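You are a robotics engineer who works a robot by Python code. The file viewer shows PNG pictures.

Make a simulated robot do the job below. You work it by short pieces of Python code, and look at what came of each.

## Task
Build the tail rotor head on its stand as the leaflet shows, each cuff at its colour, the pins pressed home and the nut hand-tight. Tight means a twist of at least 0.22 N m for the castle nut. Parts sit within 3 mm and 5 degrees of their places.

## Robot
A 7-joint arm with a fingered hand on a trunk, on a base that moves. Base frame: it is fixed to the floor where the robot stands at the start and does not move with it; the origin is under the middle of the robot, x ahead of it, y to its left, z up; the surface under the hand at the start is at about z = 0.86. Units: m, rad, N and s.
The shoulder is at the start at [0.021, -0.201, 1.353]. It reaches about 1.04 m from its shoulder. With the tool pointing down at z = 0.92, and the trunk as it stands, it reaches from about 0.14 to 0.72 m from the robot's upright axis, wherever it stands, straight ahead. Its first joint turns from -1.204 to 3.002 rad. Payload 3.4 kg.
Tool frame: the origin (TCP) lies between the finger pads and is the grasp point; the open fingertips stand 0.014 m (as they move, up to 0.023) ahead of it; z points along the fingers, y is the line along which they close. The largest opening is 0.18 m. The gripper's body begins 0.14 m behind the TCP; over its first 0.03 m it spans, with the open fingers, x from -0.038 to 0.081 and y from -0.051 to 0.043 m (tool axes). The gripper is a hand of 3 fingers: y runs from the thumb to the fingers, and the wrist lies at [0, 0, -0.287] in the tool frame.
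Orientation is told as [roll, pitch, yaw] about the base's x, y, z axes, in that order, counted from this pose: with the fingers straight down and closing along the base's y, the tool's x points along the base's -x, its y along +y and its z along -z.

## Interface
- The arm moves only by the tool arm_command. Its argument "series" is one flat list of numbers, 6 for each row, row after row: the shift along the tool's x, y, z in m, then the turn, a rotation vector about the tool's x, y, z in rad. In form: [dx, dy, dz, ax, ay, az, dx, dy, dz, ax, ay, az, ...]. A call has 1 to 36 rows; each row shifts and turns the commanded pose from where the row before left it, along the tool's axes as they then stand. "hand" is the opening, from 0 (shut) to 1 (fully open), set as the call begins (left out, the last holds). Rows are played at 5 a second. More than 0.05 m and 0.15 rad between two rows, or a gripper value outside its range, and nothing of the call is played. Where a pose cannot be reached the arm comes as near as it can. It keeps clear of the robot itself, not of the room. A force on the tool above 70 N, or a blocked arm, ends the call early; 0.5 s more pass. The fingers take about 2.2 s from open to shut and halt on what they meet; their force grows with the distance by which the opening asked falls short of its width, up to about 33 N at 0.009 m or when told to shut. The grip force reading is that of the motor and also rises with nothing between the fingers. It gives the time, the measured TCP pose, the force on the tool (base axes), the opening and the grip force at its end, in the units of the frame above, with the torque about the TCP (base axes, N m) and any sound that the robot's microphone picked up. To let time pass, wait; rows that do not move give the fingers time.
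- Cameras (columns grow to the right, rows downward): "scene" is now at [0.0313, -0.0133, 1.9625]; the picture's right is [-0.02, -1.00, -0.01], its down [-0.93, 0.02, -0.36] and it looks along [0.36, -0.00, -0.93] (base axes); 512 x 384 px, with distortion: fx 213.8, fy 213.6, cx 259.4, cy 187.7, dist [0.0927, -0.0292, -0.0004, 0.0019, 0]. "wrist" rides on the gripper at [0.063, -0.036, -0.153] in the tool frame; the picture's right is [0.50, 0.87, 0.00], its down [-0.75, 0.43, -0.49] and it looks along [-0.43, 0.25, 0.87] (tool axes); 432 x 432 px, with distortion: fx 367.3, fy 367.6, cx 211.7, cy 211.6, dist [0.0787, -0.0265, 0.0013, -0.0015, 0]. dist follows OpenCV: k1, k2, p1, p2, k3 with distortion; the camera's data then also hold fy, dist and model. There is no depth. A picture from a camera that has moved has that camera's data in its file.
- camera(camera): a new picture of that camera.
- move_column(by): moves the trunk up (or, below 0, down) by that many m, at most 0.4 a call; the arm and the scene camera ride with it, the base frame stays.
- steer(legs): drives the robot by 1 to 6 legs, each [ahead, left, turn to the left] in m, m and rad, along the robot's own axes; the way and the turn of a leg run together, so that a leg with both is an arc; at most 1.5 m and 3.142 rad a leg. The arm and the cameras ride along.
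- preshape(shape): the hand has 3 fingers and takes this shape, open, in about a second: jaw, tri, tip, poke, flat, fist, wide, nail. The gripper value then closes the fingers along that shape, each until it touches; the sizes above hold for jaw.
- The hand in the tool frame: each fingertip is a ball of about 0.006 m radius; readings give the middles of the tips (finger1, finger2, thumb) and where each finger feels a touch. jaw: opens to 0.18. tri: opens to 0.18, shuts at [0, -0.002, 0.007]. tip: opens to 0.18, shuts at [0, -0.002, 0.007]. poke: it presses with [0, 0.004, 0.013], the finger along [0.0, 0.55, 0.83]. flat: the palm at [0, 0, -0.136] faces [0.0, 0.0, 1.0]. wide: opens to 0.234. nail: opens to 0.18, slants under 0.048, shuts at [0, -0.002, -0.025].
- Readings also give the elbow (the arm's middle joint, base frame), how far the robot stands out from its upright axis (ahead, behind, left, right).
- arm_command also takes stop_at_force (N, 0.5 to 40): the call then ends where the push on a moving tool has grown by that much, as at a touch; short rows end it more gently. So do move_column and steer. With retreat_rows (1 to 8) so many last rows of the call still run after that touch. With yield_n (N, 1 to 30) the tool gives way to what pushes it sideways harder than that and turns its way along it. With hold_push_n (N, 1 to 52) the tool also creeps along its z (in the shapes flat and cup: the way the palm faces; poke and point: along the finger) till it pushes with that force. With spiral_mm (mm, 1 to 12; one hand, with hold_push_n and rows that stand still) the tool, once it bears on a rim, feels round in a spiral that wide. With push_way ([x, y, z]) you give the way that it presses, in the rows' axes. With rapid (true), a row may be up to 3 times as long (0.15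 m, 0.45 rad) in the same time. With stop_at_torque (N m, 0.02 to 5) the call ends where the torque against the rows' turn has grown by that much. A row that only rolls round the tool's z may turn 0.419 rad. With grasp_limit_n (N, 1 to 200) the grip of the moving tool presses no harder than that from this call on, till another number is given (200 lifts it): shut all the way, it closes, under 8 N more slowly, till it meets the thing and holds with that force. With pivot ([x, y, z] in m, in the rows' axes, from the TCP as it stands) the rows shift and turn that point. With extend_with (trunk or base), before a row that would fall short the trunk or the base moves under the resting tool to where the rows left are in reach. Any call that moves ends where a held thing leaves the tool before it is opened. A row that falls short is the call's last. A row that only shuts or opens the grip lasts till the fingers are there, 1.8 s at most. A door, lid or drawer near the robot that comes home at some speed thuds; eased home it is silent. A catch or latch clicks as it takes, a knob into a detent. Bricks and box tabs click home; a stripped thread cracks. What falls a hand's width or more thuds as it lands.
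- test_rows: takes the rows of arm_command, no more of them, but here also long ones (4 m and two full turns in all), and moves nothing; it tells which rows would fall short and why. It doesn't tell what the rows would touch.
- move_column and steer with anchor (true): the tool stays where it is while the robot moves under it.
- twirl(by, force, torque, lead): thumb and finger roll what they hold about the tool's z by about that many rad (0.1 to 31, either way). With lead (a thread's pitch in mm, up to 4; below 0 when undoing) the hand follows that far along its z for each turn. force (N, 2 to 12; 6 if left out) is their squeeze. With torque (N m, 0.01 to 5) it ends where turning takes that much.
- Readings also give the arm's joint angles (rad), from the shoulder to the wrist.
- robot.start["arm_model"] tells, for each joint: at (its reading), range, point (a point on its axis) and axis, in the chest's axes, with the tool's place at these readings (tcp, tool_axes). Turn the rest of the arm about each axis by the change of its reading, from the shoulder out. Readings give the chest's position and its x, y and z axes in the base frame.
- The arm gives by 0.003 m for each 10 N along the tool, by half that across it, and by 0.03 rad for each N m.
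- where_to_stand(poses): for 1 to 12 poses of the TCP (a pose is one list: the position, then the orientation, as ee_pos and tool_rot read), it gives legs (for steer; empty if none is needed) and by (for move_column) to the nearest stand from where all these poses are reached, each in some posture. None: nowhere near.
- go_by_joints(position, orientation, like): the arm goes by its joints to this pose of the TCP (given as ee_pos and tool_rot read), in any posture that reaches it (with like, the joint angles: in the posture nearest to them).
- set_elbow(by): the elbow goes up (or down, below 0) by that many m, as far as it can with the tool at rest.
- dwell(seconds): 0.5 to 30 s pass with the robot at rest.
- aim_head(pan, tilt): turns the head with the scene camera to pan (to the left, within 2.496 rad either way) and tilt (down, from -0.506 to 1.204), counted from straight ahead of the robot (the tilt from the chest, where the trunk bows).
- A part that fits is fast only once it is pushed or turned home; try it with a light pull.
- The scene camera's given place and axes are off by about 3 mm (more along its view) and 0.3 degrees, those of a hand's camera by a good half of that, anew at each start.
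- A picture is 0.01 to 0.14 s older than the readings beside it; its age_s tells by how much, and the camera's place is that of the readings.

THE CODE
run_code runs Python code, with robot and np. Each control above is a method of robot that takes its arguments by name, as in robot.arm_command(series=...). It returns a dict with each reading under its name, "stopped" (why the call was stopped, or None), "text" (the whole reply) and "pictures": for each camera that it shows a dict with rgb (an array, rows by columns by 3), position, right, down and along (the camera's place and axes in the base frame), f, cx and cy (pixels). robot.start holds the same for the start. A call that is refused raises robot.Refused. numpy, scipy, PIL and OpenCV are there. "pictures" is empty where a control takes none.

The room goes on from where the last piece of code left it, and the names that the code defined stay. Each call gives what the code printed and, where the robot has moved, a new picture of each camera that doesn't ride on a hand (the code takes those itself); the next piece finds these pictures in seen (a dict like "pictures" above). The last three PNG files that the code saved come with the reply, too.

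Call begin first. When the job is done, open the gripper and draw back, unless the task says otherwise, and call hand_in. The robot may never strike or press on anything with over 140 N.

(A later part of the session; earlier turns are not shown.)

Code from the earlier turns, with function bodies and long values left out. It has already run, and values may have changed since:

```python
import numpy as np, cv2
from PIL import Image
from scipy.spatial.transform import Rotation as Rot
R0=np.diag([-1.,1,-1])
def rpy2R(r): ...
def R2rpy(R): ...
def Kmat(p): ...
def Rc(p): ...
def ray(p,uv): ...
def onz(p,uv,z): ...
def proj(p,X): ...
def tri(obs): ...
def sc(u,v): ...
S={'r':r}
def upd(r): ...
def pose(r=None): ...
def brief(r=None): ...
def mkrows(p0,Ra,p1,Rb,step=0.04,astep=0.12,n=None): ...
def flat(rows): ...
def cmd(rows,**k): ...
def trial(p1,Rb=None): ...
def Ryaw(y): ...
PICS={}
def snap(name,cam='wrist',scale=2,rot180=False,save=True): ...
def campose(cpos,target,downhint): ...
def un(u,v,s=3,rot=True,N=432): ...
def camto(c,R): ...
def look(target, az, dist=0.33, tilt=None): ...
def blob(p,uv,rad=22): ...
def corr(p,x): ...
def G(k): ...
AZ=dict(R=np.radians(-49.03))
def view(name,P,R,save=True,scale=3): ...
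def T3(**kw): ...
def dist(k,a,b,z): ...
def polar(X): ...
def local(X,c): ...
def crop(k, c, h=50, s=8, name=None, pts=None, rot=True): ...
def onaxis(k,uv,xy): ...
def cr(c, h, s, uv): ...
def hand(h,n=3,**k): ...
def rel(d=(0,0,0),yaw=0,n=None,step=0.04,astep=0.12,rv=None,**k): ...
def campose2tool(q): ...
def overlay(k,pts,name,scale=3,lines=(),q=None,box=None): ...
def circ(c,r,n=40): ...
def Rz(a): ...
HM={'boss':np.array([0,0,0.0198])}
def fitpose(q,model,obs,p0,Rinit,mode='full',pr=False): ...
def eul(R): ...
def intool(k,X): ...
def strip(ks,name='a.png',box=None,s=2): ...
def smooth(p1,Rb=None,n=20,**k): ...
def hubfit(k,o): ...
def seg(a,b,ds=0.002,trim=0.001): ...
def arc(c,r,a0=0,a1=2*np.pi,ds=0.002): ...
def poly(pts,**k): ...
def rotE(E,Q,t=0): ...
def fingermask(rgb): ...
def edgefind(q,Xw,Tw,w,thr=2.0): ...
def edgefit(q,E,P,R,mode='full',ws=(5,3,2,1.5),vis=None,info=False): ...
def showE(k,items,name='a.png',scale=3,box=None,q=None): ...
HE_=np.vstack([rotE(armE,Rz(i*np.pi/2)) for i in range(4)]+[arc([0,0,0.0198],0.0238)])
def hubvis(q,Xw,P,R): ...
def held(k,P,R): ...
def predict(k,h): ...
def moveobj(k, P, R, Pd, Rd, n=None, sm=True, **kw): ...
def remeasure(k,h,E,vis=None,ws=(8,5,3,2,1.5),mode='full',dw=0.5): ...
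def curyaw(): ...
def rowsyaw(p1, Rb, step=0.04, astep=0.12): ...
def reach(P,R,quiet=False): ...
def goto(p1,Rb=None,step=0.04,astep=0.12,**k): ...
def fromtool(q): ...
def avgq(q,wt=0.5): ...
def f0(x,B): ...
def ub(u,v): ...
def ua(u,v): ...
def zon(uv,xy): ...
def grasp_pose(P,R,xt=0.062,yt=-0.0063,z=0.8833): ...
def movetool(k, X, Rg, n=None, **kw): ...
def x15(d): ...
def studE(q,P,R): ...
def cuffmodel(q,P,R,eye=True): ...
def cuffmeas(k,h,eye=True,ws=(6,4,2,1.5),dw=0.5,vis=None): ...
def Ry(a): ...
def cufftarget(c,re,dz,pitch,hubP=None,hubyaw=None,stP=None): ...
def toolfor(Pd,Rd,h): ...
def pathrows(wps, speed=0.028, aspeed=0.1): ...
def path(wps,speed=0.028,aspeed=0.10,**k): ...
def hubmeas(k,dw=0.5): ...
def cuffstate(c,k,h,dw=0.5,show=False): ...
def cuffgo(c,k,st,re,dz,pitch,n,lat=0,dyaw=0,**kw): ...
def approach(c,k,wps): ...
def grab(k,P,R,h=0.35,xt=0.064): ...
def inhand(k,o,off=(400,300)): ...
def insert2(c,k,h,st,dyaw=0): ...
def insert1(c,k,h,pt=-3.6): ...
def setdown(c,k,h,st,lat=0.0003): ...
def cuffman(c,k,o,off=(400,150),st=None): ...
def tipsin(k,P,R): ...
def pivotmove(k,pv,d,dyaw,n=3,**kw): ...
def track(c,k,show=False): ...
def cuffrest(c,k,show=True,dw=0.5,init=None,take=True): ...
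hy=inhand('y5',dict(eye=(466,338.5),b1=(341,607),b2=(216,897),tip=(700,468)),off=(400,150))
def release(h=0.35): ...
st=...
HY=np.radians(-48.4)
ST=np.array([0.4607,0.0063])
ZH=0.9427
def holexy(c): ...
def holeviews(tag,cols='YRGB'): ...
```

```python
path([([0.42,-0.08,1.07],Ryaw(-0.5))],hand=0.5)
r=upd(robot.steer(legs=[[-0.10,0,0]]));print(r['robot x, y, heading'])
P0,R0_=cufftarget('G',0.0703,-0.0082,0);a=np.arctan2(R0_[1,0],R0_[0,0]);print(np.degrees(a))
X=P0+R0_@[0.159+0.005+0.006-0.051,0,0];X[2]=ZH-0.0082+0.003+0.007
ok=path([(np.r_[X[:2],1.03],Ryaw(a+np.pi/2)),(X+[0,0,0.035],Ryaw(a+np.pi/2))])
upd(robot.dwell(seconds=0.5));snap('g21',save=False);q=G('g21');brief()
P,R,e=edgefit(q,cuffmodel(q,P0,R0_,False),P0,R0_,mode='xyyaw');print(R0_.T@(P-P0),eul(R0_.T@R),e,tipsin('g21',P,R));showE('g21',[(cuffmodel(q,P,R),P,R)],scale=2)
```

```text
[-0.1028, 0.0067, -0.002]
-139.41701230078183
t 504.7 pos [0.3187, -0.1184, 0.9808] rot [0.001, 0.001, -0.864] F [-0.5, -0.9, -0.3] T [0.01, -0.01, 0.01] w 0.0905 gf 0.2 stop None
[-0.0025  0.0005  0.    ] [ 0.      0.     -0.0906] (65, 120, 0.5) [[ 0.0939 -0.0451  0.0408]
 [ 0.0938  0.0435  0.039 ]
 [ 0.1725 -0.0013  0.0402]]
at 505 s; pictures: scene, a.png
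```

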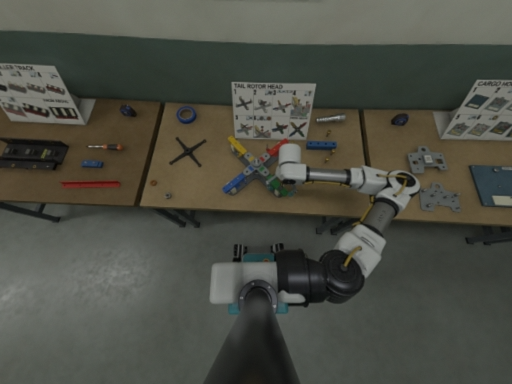

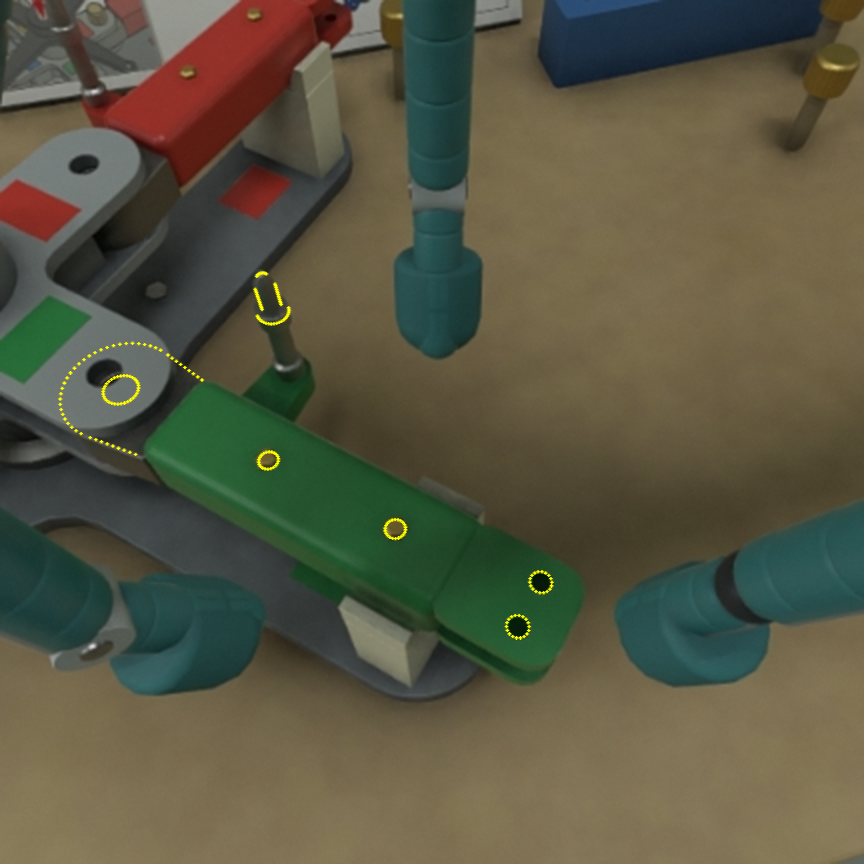

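```python
st=cuffrest('G','g21',show=False,take=False);Ph,yh,P,R=st
tp=tipsin('g21',P,R)[2];print(tp)
rel(R@[0.168-tp[0],-tp[1],0.0035-tp[2]],n=6,stop_at_force=2.5);brief()
trav=0
for i in range(10):
    rel(R@[-0.001,0,0],n=2);r=upd(robot.dwell(seconds=0.5));trav+=0.001;print(i,r.get('touch'),r['mean force'],r['fingertips'][2])
    if r.get('touch'): break
for i in range(2):
    rel(R@[-0.0009,0,0],n=2);r=upd(robot.dwell(seconds=0.5));print(r.get('touch'),r['mean force'],r['fingertips'][2])
rel(R@[0.004,0,0],n=2);rel([0,0,0.036],n=4)
st=cuffrest('G','g22',show=False);print(tipsin('g22',*st[2:]))
```

```text
g21 G hub yaw -48.55 (122, 122, 0.12) cuff offset mm [1.4 0.4] -0.03 (80, 116, 0.34)
[ 0.1724 -0.0007  0.0389]
t 506.8 pos [0.3208, -0.1147, 0.9455] rot [0.001, 0.001, -0.864] F [0.3, 0.9, 0.2] T [0.0, 0.0, -0.01] w 0.0905 gf 0.1 stop None
0 None [0.1, 0.2, 0.16] [0.0009, -0.0525, 0.0067]
1 None [-0.24, 0.1, 0.12] [0.0009, -0.0525, 0.0067]
2 None [0.1, -0.45, 0.01] [0.0009, -0.0525, 0.0067]
3 [None, None, [-0.0007, -0.0463, 0.0067]] [-0.72, -0.22, 0.05] [-0.0003, -0.0518, 0.007]
[None, None, [-0.0002, -0.0454, 0.0069]] [-0.89, -0.74, 0.06] [-0.0003, -0.0518, 0.007]
[None, None, [-0.0003, -0.0468, 0.0077]] [-1.48, -1.01, -0.13] [-0.0005, -0.0523, 0.0081]
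g22 G hub yaw -48.49 (132, 132, 0.09) cuff offset mm [-0.7  0.2] 0.05 (76, 113, 0.4)
[[ 0.0904 -0.0438  0.04  ]
 [ 0.0903  0.0448  0.0382]
 [ 0.1675  0.0008  0.0399]]
at 516 s; pictures: scene
```

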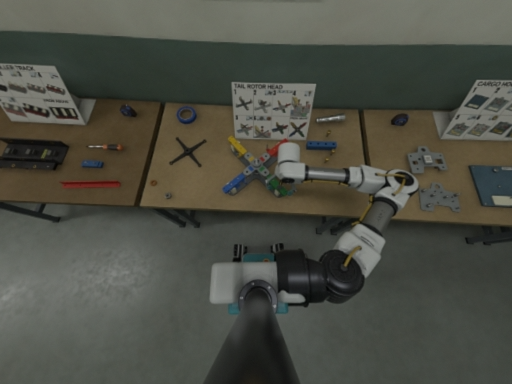

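```python
rel([0,0,0.09],n=4)
r=upd(robot.steer(legs=[[0.10,0,0]]));print(r['robot x, y, heading'])
hand(0.7);holeviews('hw','G')
Cp=np.array([0.57,-0.35,0.89])
hand(1.0)
view('p0',*look(Cp,0,0.30))
view('p1',*look(Cp,np.radians(80),0.32))
```

```text
[-0.0009, 0.0047, -0.002]
G [ 0.4457 -0.0376  1.0586] [-0.0016  0.0024  0.2833] -48.41837368861202 (339, 339, 0.12)
t 526.7 pos [0.4962, -0.348, 0.9954] rot [-0.003, -0.002, -0.524] F [-0.6, -0.5, 1.1] T [-0.02, 0.01, 0.02] w 0.1793 gf 0.2 stop None
t 530.0 pos [0.5515, -0.4328, 1.0126] rot [0.009, -0.001, 0.875] F [-0.4, -0.1, -0.4] T [0.0, -0.02, -0.02] w 0.1793 gf 0.1 stop None
at 530 s; pictures: scene, a.png, p0.png, p1.png
```

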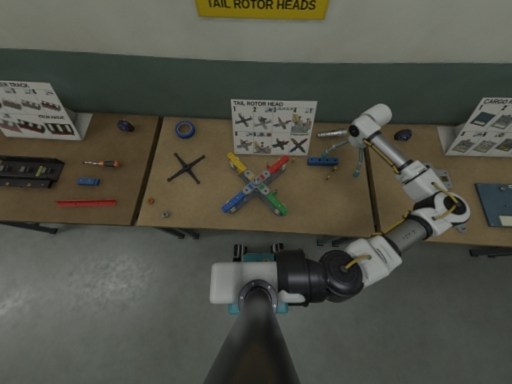

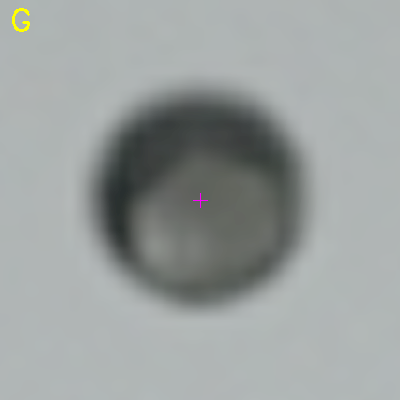

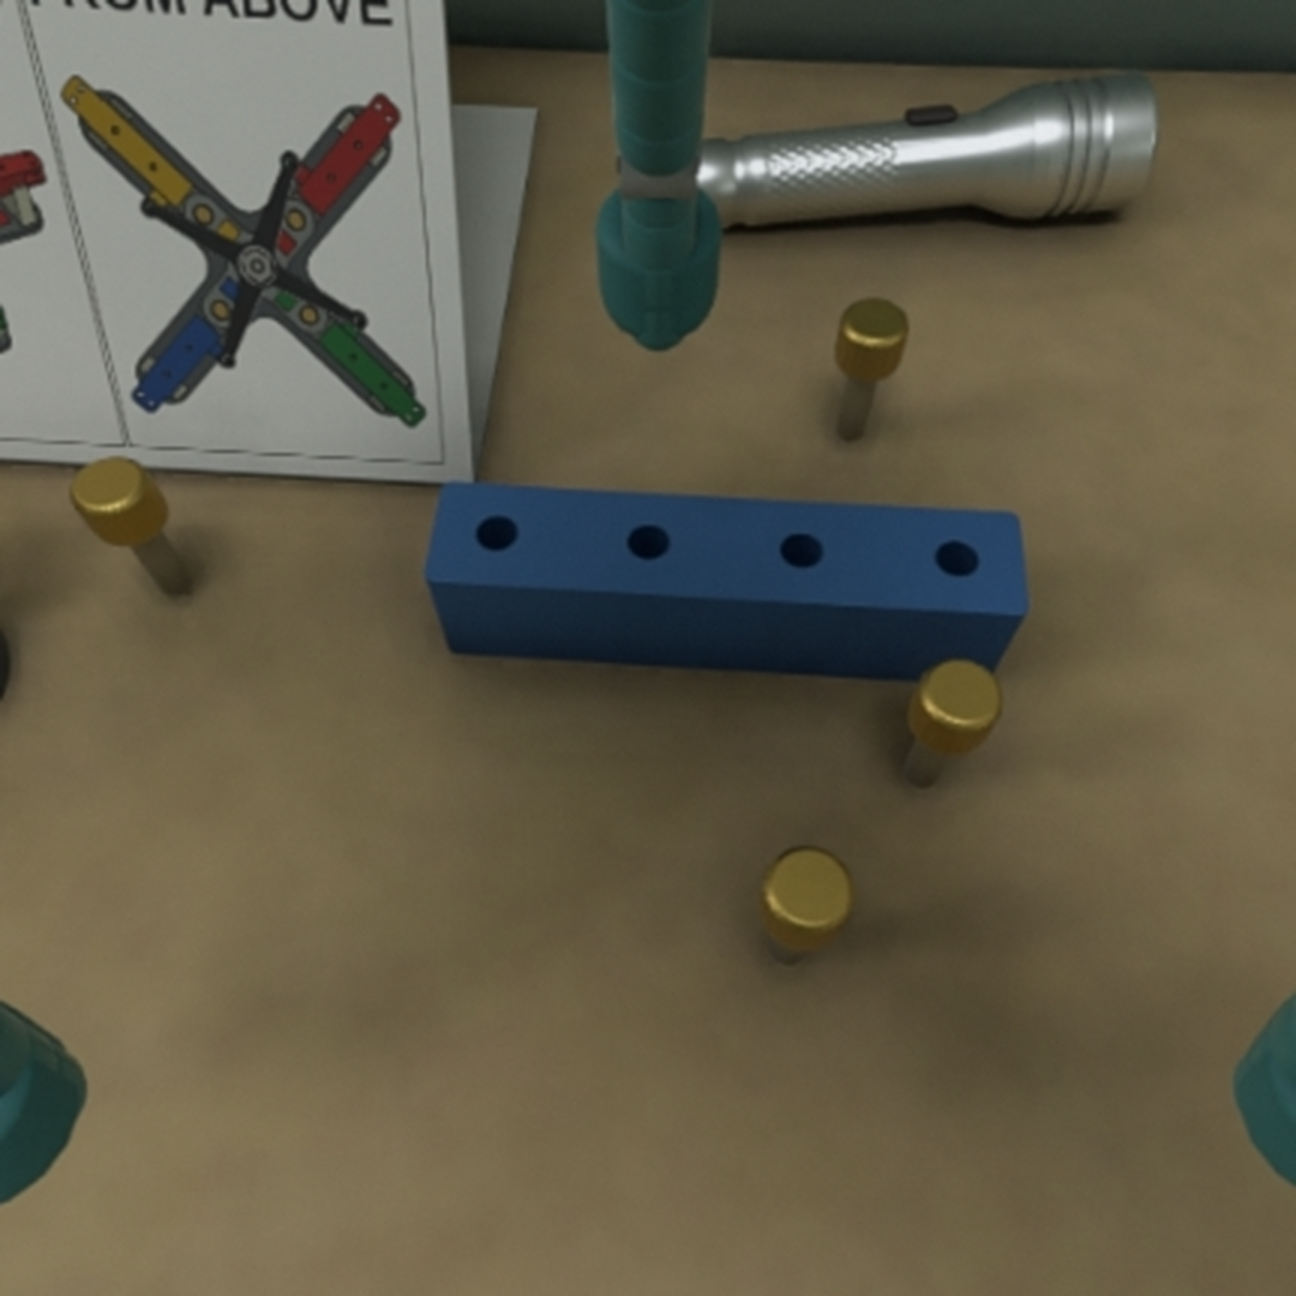

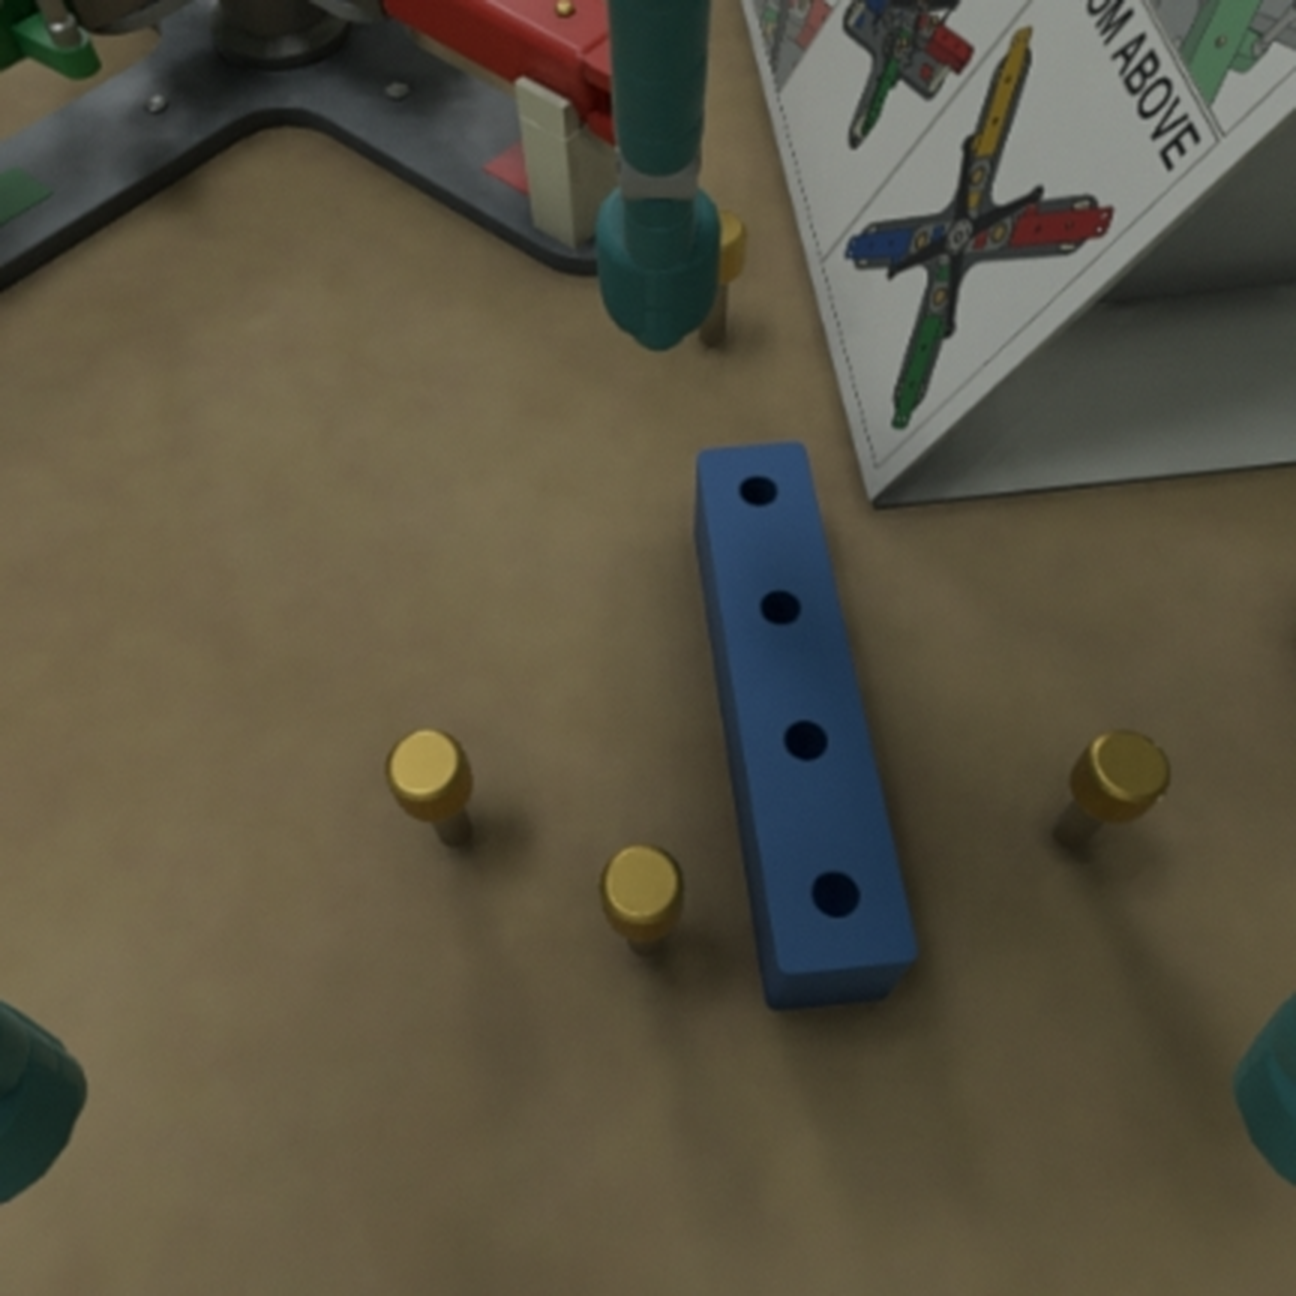

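```python
PIN={}
for n,o in dict(a=dict(p0=(807,889),p1=(424,763)),b=dict(p0=(959,693),p1=(642,881)),c=dict(p0=(874,319),p1=(1127,765)),d=dict(p0=(111,486),hvG=(1166,341))).items():
    X,res=T3(**o);PIN[n]=X;print(n,X,res)
for uv in [(497,533),(957,558)]: pass
print('block',T3(p0=(497,533),p1=(758,490)),T3(p0=(957,558),p1=(835,894)))
def cylE(q,c,r,z0,z1,ds=0.001):
    d=(np.array(q['position'])-c)[:2];d/=np.linalg.norm(d);n=np.array([-d[1],d[0],0])
    return np.vstack([seg(s_*n*r+[0,0,z0],s_*n*r+[0,0,z1],ds=ds,trim=0) for s_ in(1,-1)]),np.arctan2(d[1],d[0])
def pinmodel(q,P,R=np.eye(3),rh=0.0099,hh=0.016,rs=0.0046,L=0.049,shank=True):
    q2={'position':R.T@(np.array(q['position'])-P)};z=np.zeros(3)
    E,a=cylE(q2,z,rh,-hh+0.001,-0.002);Es=[E,arc([0,0,-0.0012],rh-0.0002,a+np.pi/2,a+1.5*np.pi,ds=0.001),arc([0,0,-hh],rh,a-np.pi/2,a+np.pi/2,ds=0.001)]
    if shank: Es.append(cylE(q2,z,rs,-L+0.002,-L+0.012)[0])
    return np.vstack(Es)
q=G('p0');tiles=[]
for k,n in [('p0','c'),('p0','d'),('y1','a'),('g21','a')]:
    q=G(k);P=PIN[n];u=(431-proj(q,P-[0,0,0.02])[0])*8
    tiles.append(np.array(showE(k,[(pinmodel(q,P),P,np.eye(3))],None,scale=8,box=(int(u[0])-220,int(u[1])-300,int(u[0])+220,int(u[1])+300))))
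Image.fromarray(np.hstack(tiles)).save('a.png')
```

```text
a [ 0.4997 -0.3792  0.9099] [[0.4, 0.5], [0.4, -0.4]]
b [ 0.5492 -0.4198  0.9098] [[0.4, 0.5], [0.5, -0.5]]
c [ 0.6745 -0.411   0.9107] [[-0.0, -0.1], [-0.0, 0.1]]
d [ 0.6131 -0.1986  0.9101] [[-0.1, 1.3], [0.3, -1.1]]
block (array([ 0.6052, -0.3011,  0.8995]), [[0.4, 0.6], [0.4, -0.5]]) (array([ 0.5963, -0.428 ,  0.8996]), [[0.3, 0.4], [0.4, -0.5]])
at 530 s; pictures: a.png
```

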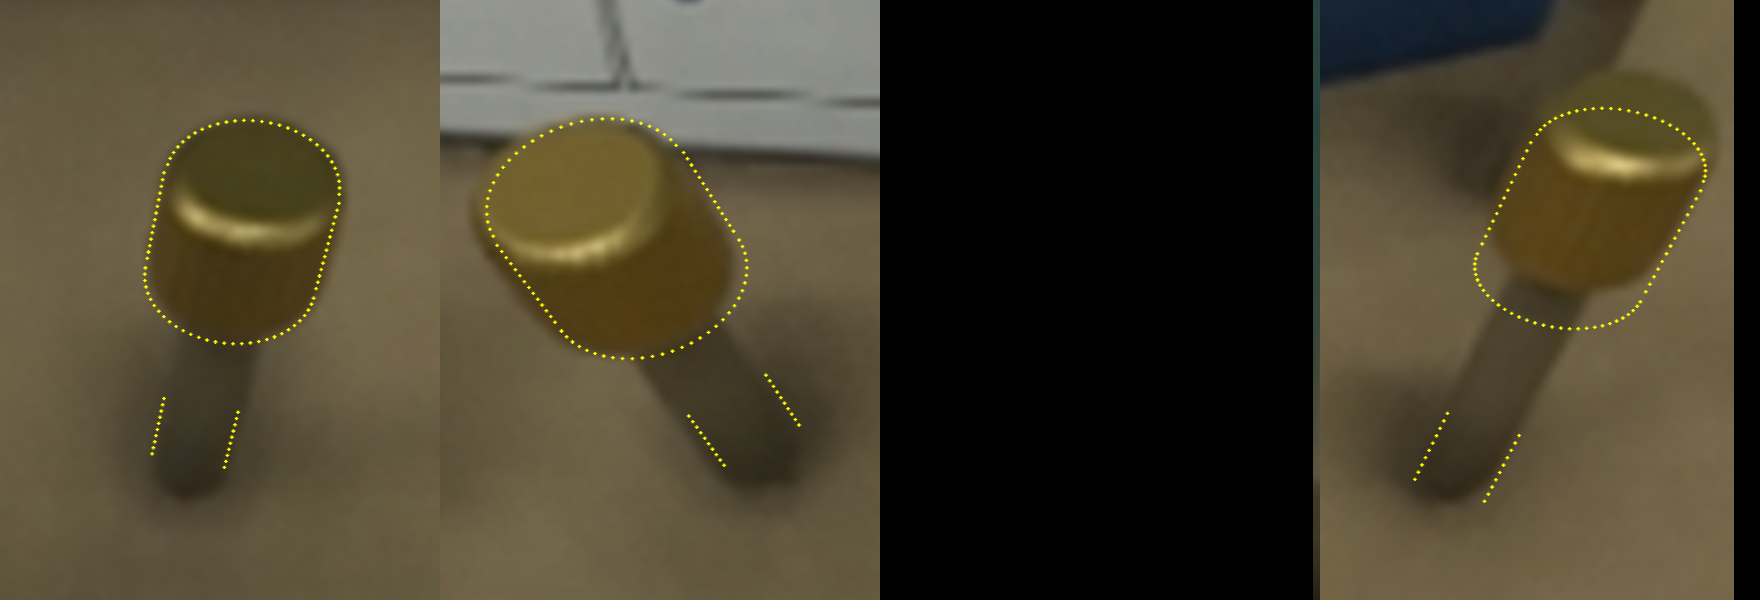

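```python
ZP=0.910
def pinfit(k,P,mode='xy',ws=(6,4,2,1.5),R=np.eye(3),shank=False):
    q=G(k)
    for it in range(2):
        P,R,e=edgefit(q,pinmodel(q,P,R,shank=shank),P,R,mode=mode,ws=ws if it==0 else (2,1.5))
    return P,R,e
def showpin(k,P,R=np.eye(3),extra=(),name='a.png',box=(500,600,1250,1350),scale=4):
    return showE(k,[(pinmodel(G(k),P,R),P,R)]+list(extra),name,scale=scale,box=box)
def pinhover(n,yaw,wps=(),h=0.2):
    P=np.r_[PIN[n][:2],ZP];Rg=Ryaw(np.radians(yaw))
    if not path(list(wps)+[(P+[0,0,0.11],Rg),(P+[0,0,0.045],Rg)],hand=h): return
    upd(robot.dwell(seconds=0.5));snap('q0',save=False);P,_,e=pinfit('q0',P,ws=(8,5,3,2,1.5));print(P,e,intool('q0',P))
    movetool('q0',P+[0,0,0.022],Rg,n=4,stop_at_force=2);upd(robot.dwell(seconds=0.5));snap('q1',save=False)
    P,_,e=pinfit('q1',P);print(P,e,intool('q1',P));showpin('q1',P);return P,Rg
PP=pinhover('a',-9)
```

```text
[ 0.5016 -0.3796  0.91  ] (67, 89, 0.26) [-0.0004  0.0001  0.045 ]
[ 0.5028 -0.3785  0.91  ] (74, 87, 0.22) [-0.0018  0.0007  0.0218]
at 537 s; pictures: scene, a.png
```

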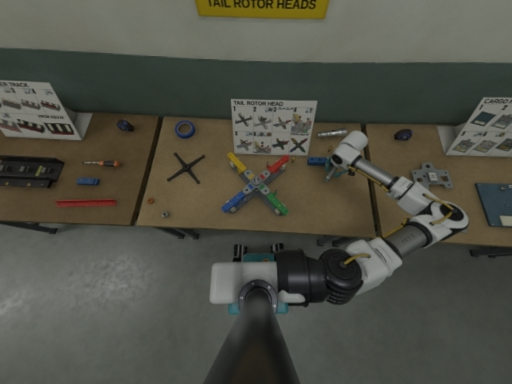

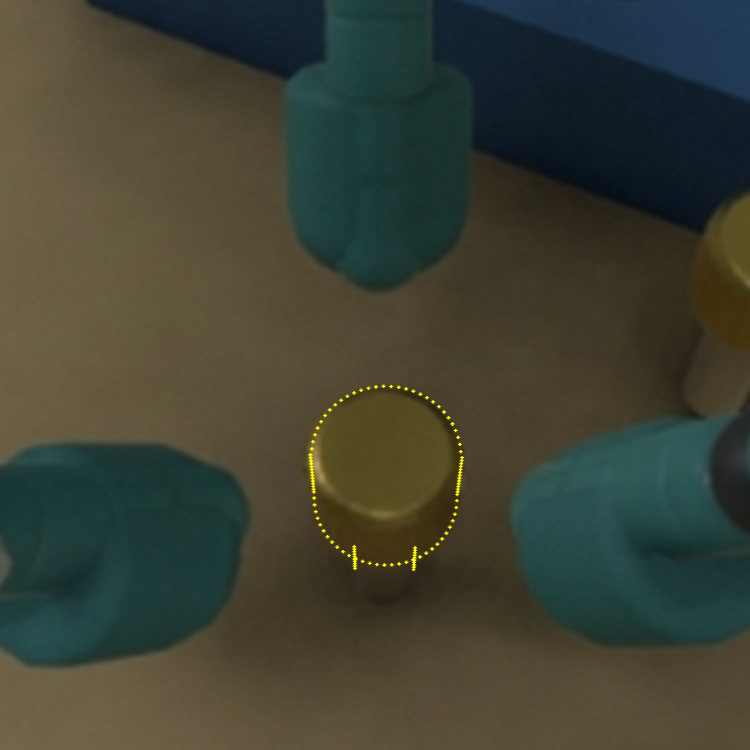

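```python
def pingrab(P,Rg,f=12):
    r=movetool('q1',P+[0,0,0.0],Rg,n=4,stop_at_force=2)
    if r['stopped']: brief();return
    upd(robot.dwell(seconds=0.5));snap('q2',save=False);P,_,e=pinfit('q2',P);print(P,e,intool('q2',P))
    if np.linalg.norm(intool('q2',P))>0.0007:
        movetool('q2',P,Rg,n=2);upd(robot.dwell(seconds=0.5));snap('q2',save=False);P,_,e=pinfit('q2',P);print(P,e,intool('q2',P))
    r=hand(0.0,n=10,grasp_limit_n=f);r=upd(robot.dwell(seconds=0.5));brief();print(r['fingertips'],r.get('touch'))
    snap('q3',save=False)
    rel([0,0,0.01],n=4);smooth(pose()[0]+[0,0,0.04],n=6);r=upd(robot.dwell(seconds=0.5));brief();print(r['mean force'],r['fingertips'],r.get('touch'))
    snap('q4',save=False)
    strip(['q2','q3','q4'],box=(165,200,275,340),s=5)
    return P
Pp=pingrab(*PP)
```

```text
[ 0.5016 -0.3794  0.91  ] (49, 80, 0.46) [ 0.0006 -0.0002  0.0003]
[ 0.5003 -0.3791  0.91  ] (39, 79, 0.61) [ 0.0007 -0.0003 -0.0006]
t 542.9 pos [0.5007, -0.3797, 0.9095] rot [-0.006, -0.003, -0.163] F [0.0, 0.2, 0.1] T [0.0, -0.05, -0.01] w 0.0162 gf 8.4 stop None
[[0.0111, 0.0069, 0.0071], [-0.0132, 0.0076, 0.0066], [0.0001, -0.0141, 0.0072]] [[0.0078, 0.0041, 0.0072], [-0.0091, 0.0051, 0.0072], [-0.0011, -0.0095, 0.0069]]
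t 546.1 pos [0.5015, -0.3802, 0.9603] rot [-0.008, -0.001, -0.163] F [-0.8, -0.4, 0.2] T [0.02, -0.01, -0.03] w 0.0162 gf 8.0 stop None
[0.12, -0.2, -0.9] [[0.0111, 0.0069, 0.0071], [-0.0132, 0.0076, 0.0066], [0.0001, -0.0141, 0.0072]] [[0.0066, 0.0036, 0.0072], [-0.009, 0.0055, 0.0067], [-0.001, -0.0099, 0.0071]]
at 546 s; pictures: scene, a.png
```

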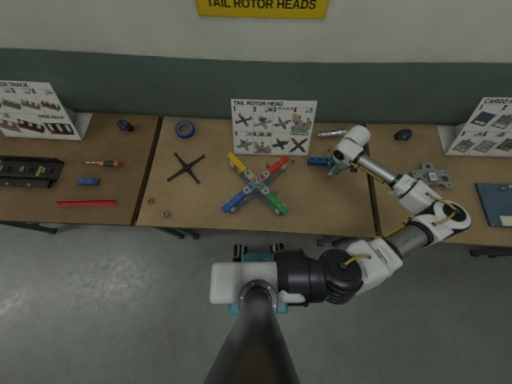

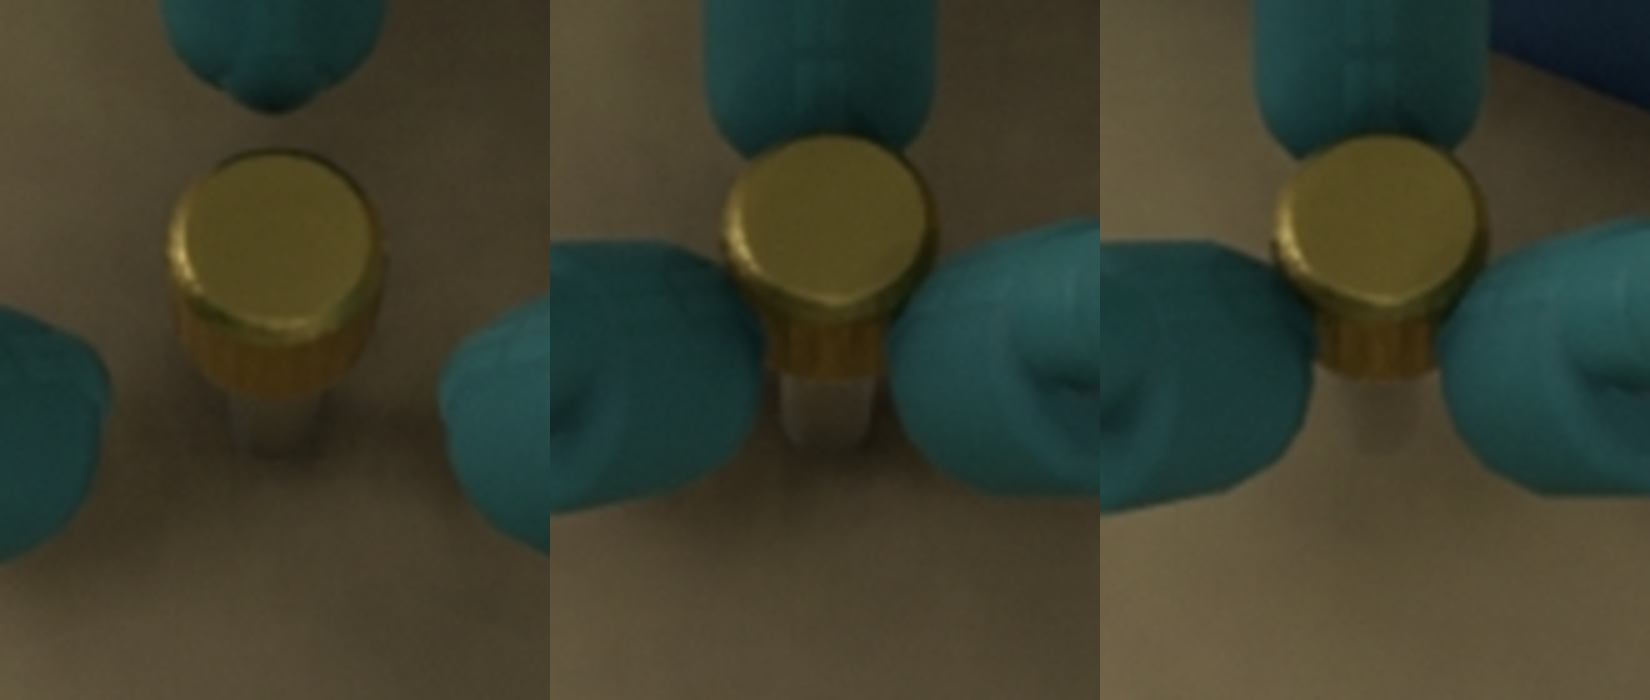

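```python
def pinmodel(q,P,R=np.eye(3),rh=0.0101,hh=0.016,rs=0.0048,L=0.049,shank=True):
    q2={'position':R.T@(np.array(q['position'])-P)};z=np.zeros(3)
    E,a=cylE(q2,z,rh,-hh+0.001,-0.003);Es=[E,arc([0,0,-0.0012],rh-0.0007,a+np.pi/2,a+1.5*np.pi,ds=0.001),arc([0,0,-hh],rh,a-np.pi/2,a+np.pi/2,ds=0.001)]
    if shank: Es+=[cylE(q2,z,rs,-L+0.003,-L+0.014)[0],arc([0,0,-L+0.002],rs,a-np.pi/2,a+np.pi/2,ds=0.001)]
    return np.vstack(Es)
def pin_inhand(P):
    # tip: where the pin stood before the grip; head: from the picture after the lift
    P2,_,e=pinfit('q2',P,ws=(3,2,1.5));tip=intool('q2',P2-[0,0,0.049]);top0=intool('q2',P2)
    pt,Rt=campose2tool(PICS['q4']);q=G('q4');Pw=pt+Rt@top0
    q2={'position':np.array(q['position'])-Pw};E,a=cylE(q2,np.zeros(3),0.0101,-0.005,-0.002)
    E=np.vstack([E,arc([0,0,-0.0012],0.0094,a+np.pi/2,a+1.5*np.pi,ds=0.0006)])
    edgefind(q,Pw+E[:,:3],E[:,3:],2);q['fm'][:]=False
    Pw,_,e2=edgefit(q,E,Pw,np.eye(3),mode='xy',ws=(5,3,2,1.5));top=Rt.T@(Pw-pt)
    ax=(top-tip)/np.linalg.norm(top-tip);z0=np.array([0,0,-1.]);Rp=Rot.from_rotvec(np.cross(z0,ax)).as_matrix()@R0
    print('stood',top0,e,'head',top,e2,'tilt deg',np.degrees(np.arccos(ax@z0)))
    return top,Rp
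hp_=pin_inhand(Pp)
def pinto(c,yaw,h,wps=()):
    Pd=np.r_[holexy(c),ZH+0.049+0.012];X,Rt=toolfor(Pd,Rz(np.radians(yaw)),h)
    ok=path([(np.r_[pose()[0][:2],1.08],pose()[1])]+list(wps)+[(np.r_[X[:2],1.08],Rt),(X,Rt)])
    return ok
def pinstate(c,k,h,show=False,dw=0.5):
    Ph,yh,e=hubmeas(k,dw);P,R=predict(k,h);H0=Ph+Rz(yh)@HM[c];tip=P+R@[0,0,-0.049]
    print(k,e,'tip-hole mm',np.round((tip-H0)*1000,1),'tilt',np.round(eul(R)[:2],1),'F',S['r'].get('mean force'))
    if show: showpin(k,P,R,extra=[(HE_,Ph,Rz(yh))],box=(800,1000,1850,2150),scale=6)
    return H0,P,R
if pinto('B',-19,hp_): ps=pinstate('B','q5',hp_,show=True)
```

```text
stood [ 0.0004 -0.0003 -0.0006] (46, 76, 0.4) head [-0.0014  0.0012 -0.0006] (45, 53, 0.3) tilt deg 2.606052358070506
q5 (213, 222, 0.14) tip-hole mm [-1.4  1.7 14.8] tilt [ 0.6 -0.1] F [0.18, 0.09, -0.62]
at 553 s; pictures: scene, a.png
```

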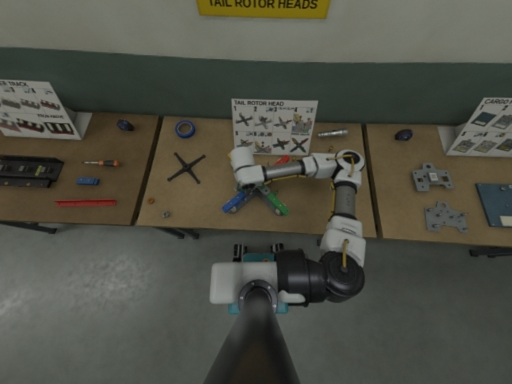

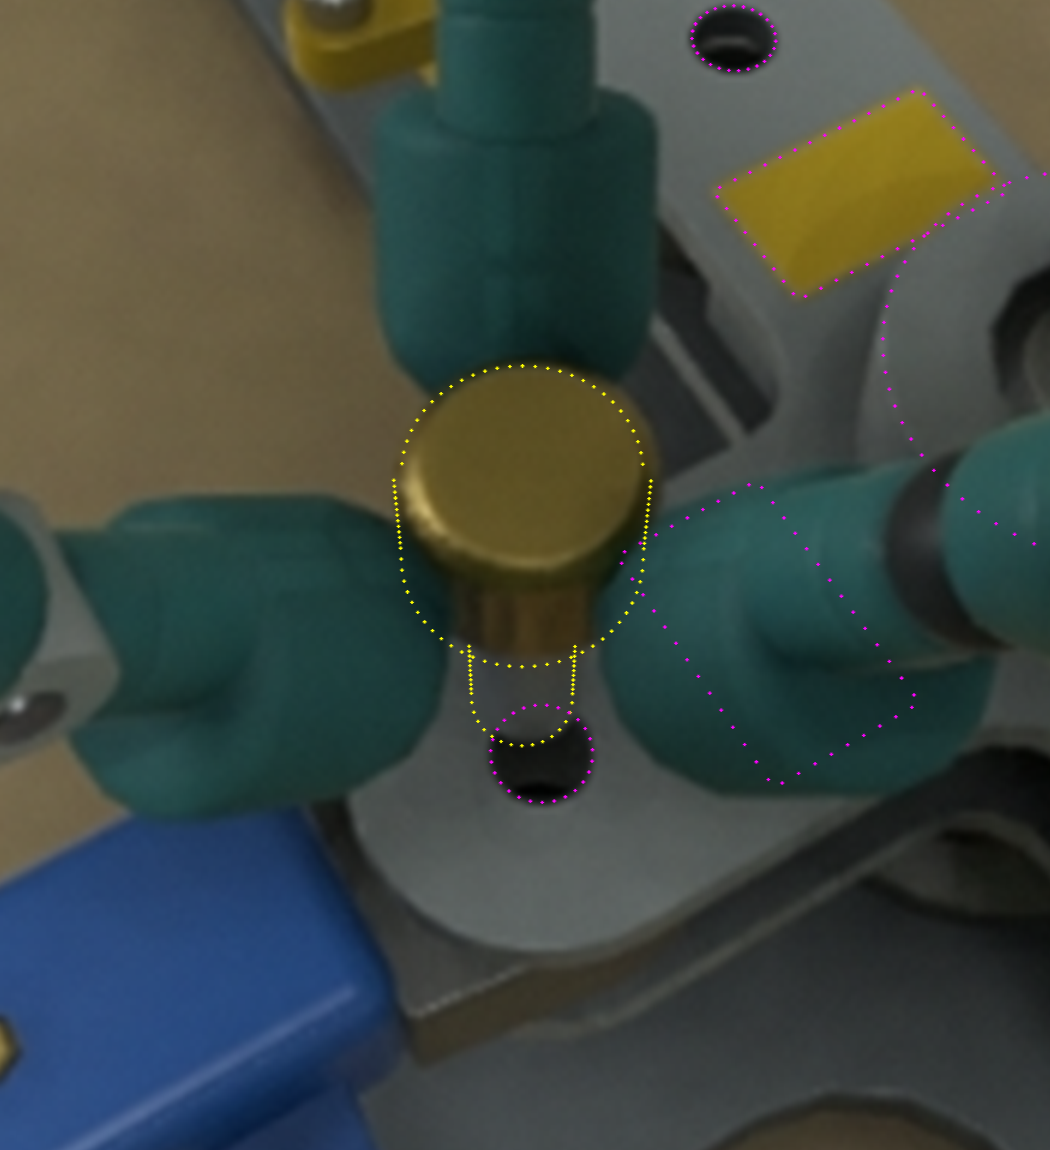

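```python
IMR=np.array([-0.5,-0.866,0]);IMU=np.array([-0.866,0.5,0])
hp_=(hp_[0]+0.0004*IMR,hp_[1])
def pingo(k,ps,dz,n=3,off=(0,0),**kw):
    H0,P,R=ps;yaw=np.arctan2(R[1,0],R[0,0])
    r=moveobj(k,P,R,H0+[off[0],off[1],0.049+dz],Rz(yaw),n=n,sm=False,**kw)
    if r['stopped']: print('STOPPED',r['stopped'][:50],r['force'])
    return r
ps=pinstate('B','q5',hp_,dw=0);pingo('q5',ps,0.004,n=4,stop_at_force=3)
ps=pinstate('B','q6',hp_)
H0,P,R=ps;d=(H0-(P+R@[0,0,-0.049]));rel([d[0],d[1],-0.001],n=2)
ps=pinstate('B','q6',hp_,show=True)
```

```text
q5 (212, 222, 0.14) tip-hole mm [-1.3  1.3 14.8] tilt [ 0.6 -0.1] F [0.18, 0.09, -0.62]
q6 (212, 228, 0.15) tip-hole mm [-0.  -1.3  3.7] tilt [-0.3 -0.2] F [0.29, 0.32, -0.73]
q6 (213, 228, 0.16) tip-hole mm [0.2 0.8 2.5] tilt [-0.3 -0.2] F [-0.2, -0.02, -0.55]
at 556 s; pictures: scene, a.png
```

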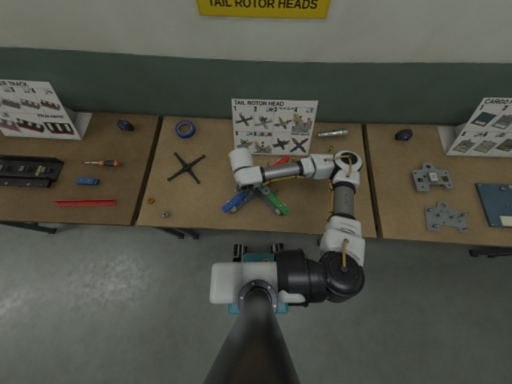

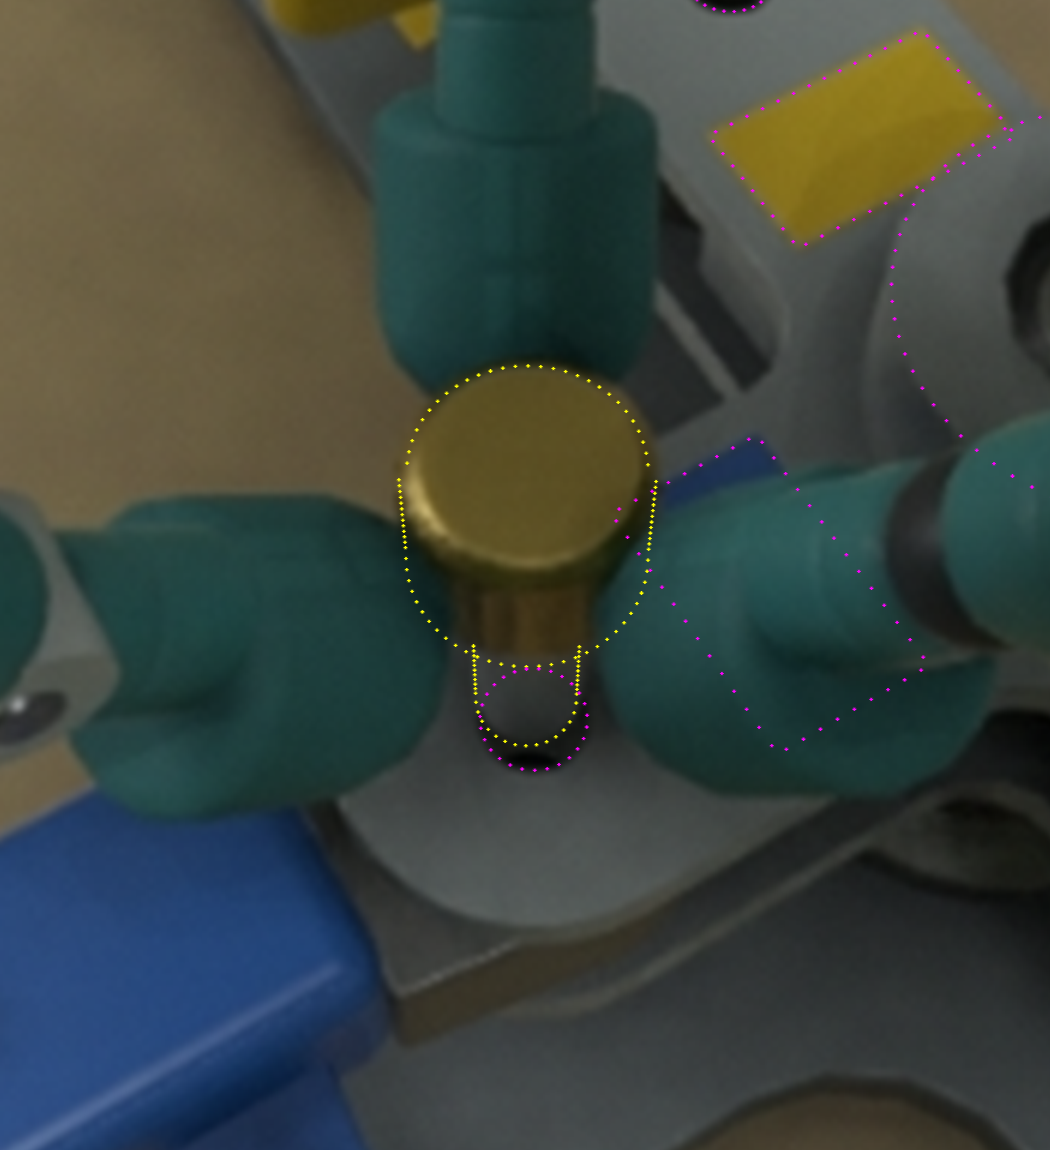

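```python
rel([-0.0001,-0.0005,0],n=1)
r=rel([0,0,-0.012],n=8,stop_at_force=3);brief()
ps=pinstate('B','q7',hp_,show=True)
```

```text
t 558.3 pos [0.413, 0.0562, 0.9817] rot [0.02, -0.042, -0.335] F [-0.3, 0.4, 0.4] T [0.03, 0.02, 0.02] w 0.0161 gf 8.6 stop None
q7 (207, 224, 0.2) tip-hole mm [ 0.4 -0.3 -8.9] tilt [-0.4 -0.1] F [-0.31, 0.21, 0.5]
at 559 s; pictures: scene, a.png
```

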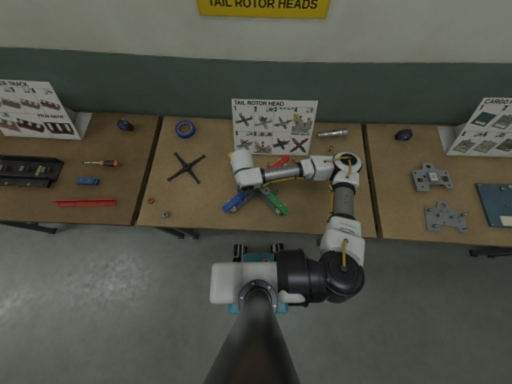

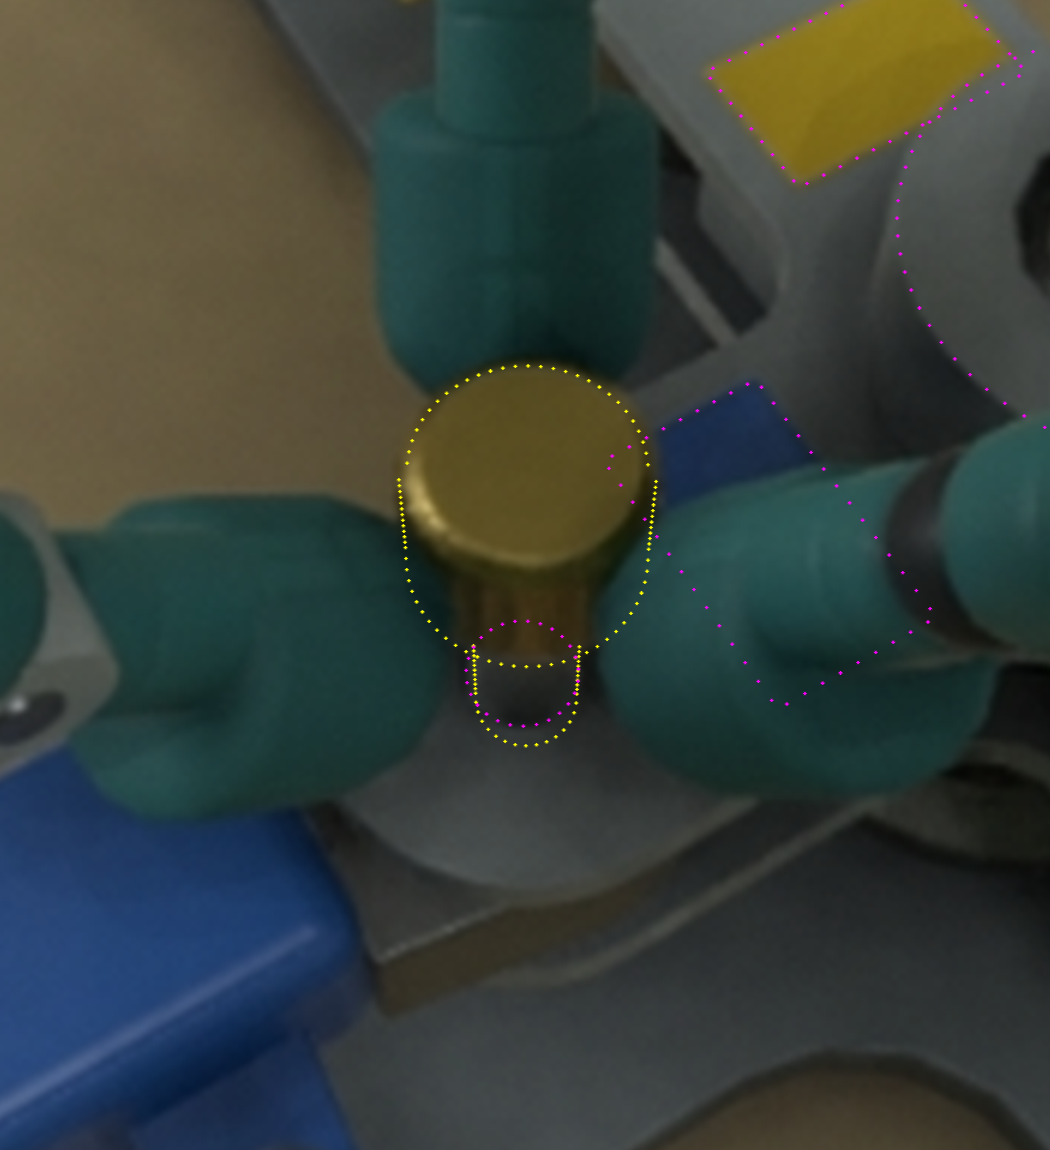

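```python
r=rel([-0.0002,0.0001,-0.012],n=8,stop_at_force=4);brief();ps=pinstate('B','q8',hp_)
if not r['stopped']:
    r=rel([0,0,-0.012],n=8,stop_at_force=4);brief();ps=pinstate('B','q9',hp_,show=True);print(S['r']['text'])
else: ps=pinstate('B','q9',hp_,show=True)
```

```text
t 560.7 pos [0.4126, 0.0568, 0.9755] rot [0.016, -0.042, -0.334] F [0.1, 0.5, -3.1] T [0.02, 0.02, 0.01] w 0.0163 gf 12.4 stop stopped in row 7: the force on the tool changed by as much as was asked; the commanded pose now lies on the row's line, as far along as the tool got
q8 (195, 220, 0.19) tip-hole mm [ -0.2  -0.6 -15.2] tilt [-0.3 -0.2] F [-0.09, 0.34, -3.43]
q9 (196, 221, 0.22) tip-hole mm [ -0.1  -0.6 -15. ] tilt [-0.3 -0.2] F [-0.21, 0.12, -3.53]
at 562 s; pictures: scene, a.png
```

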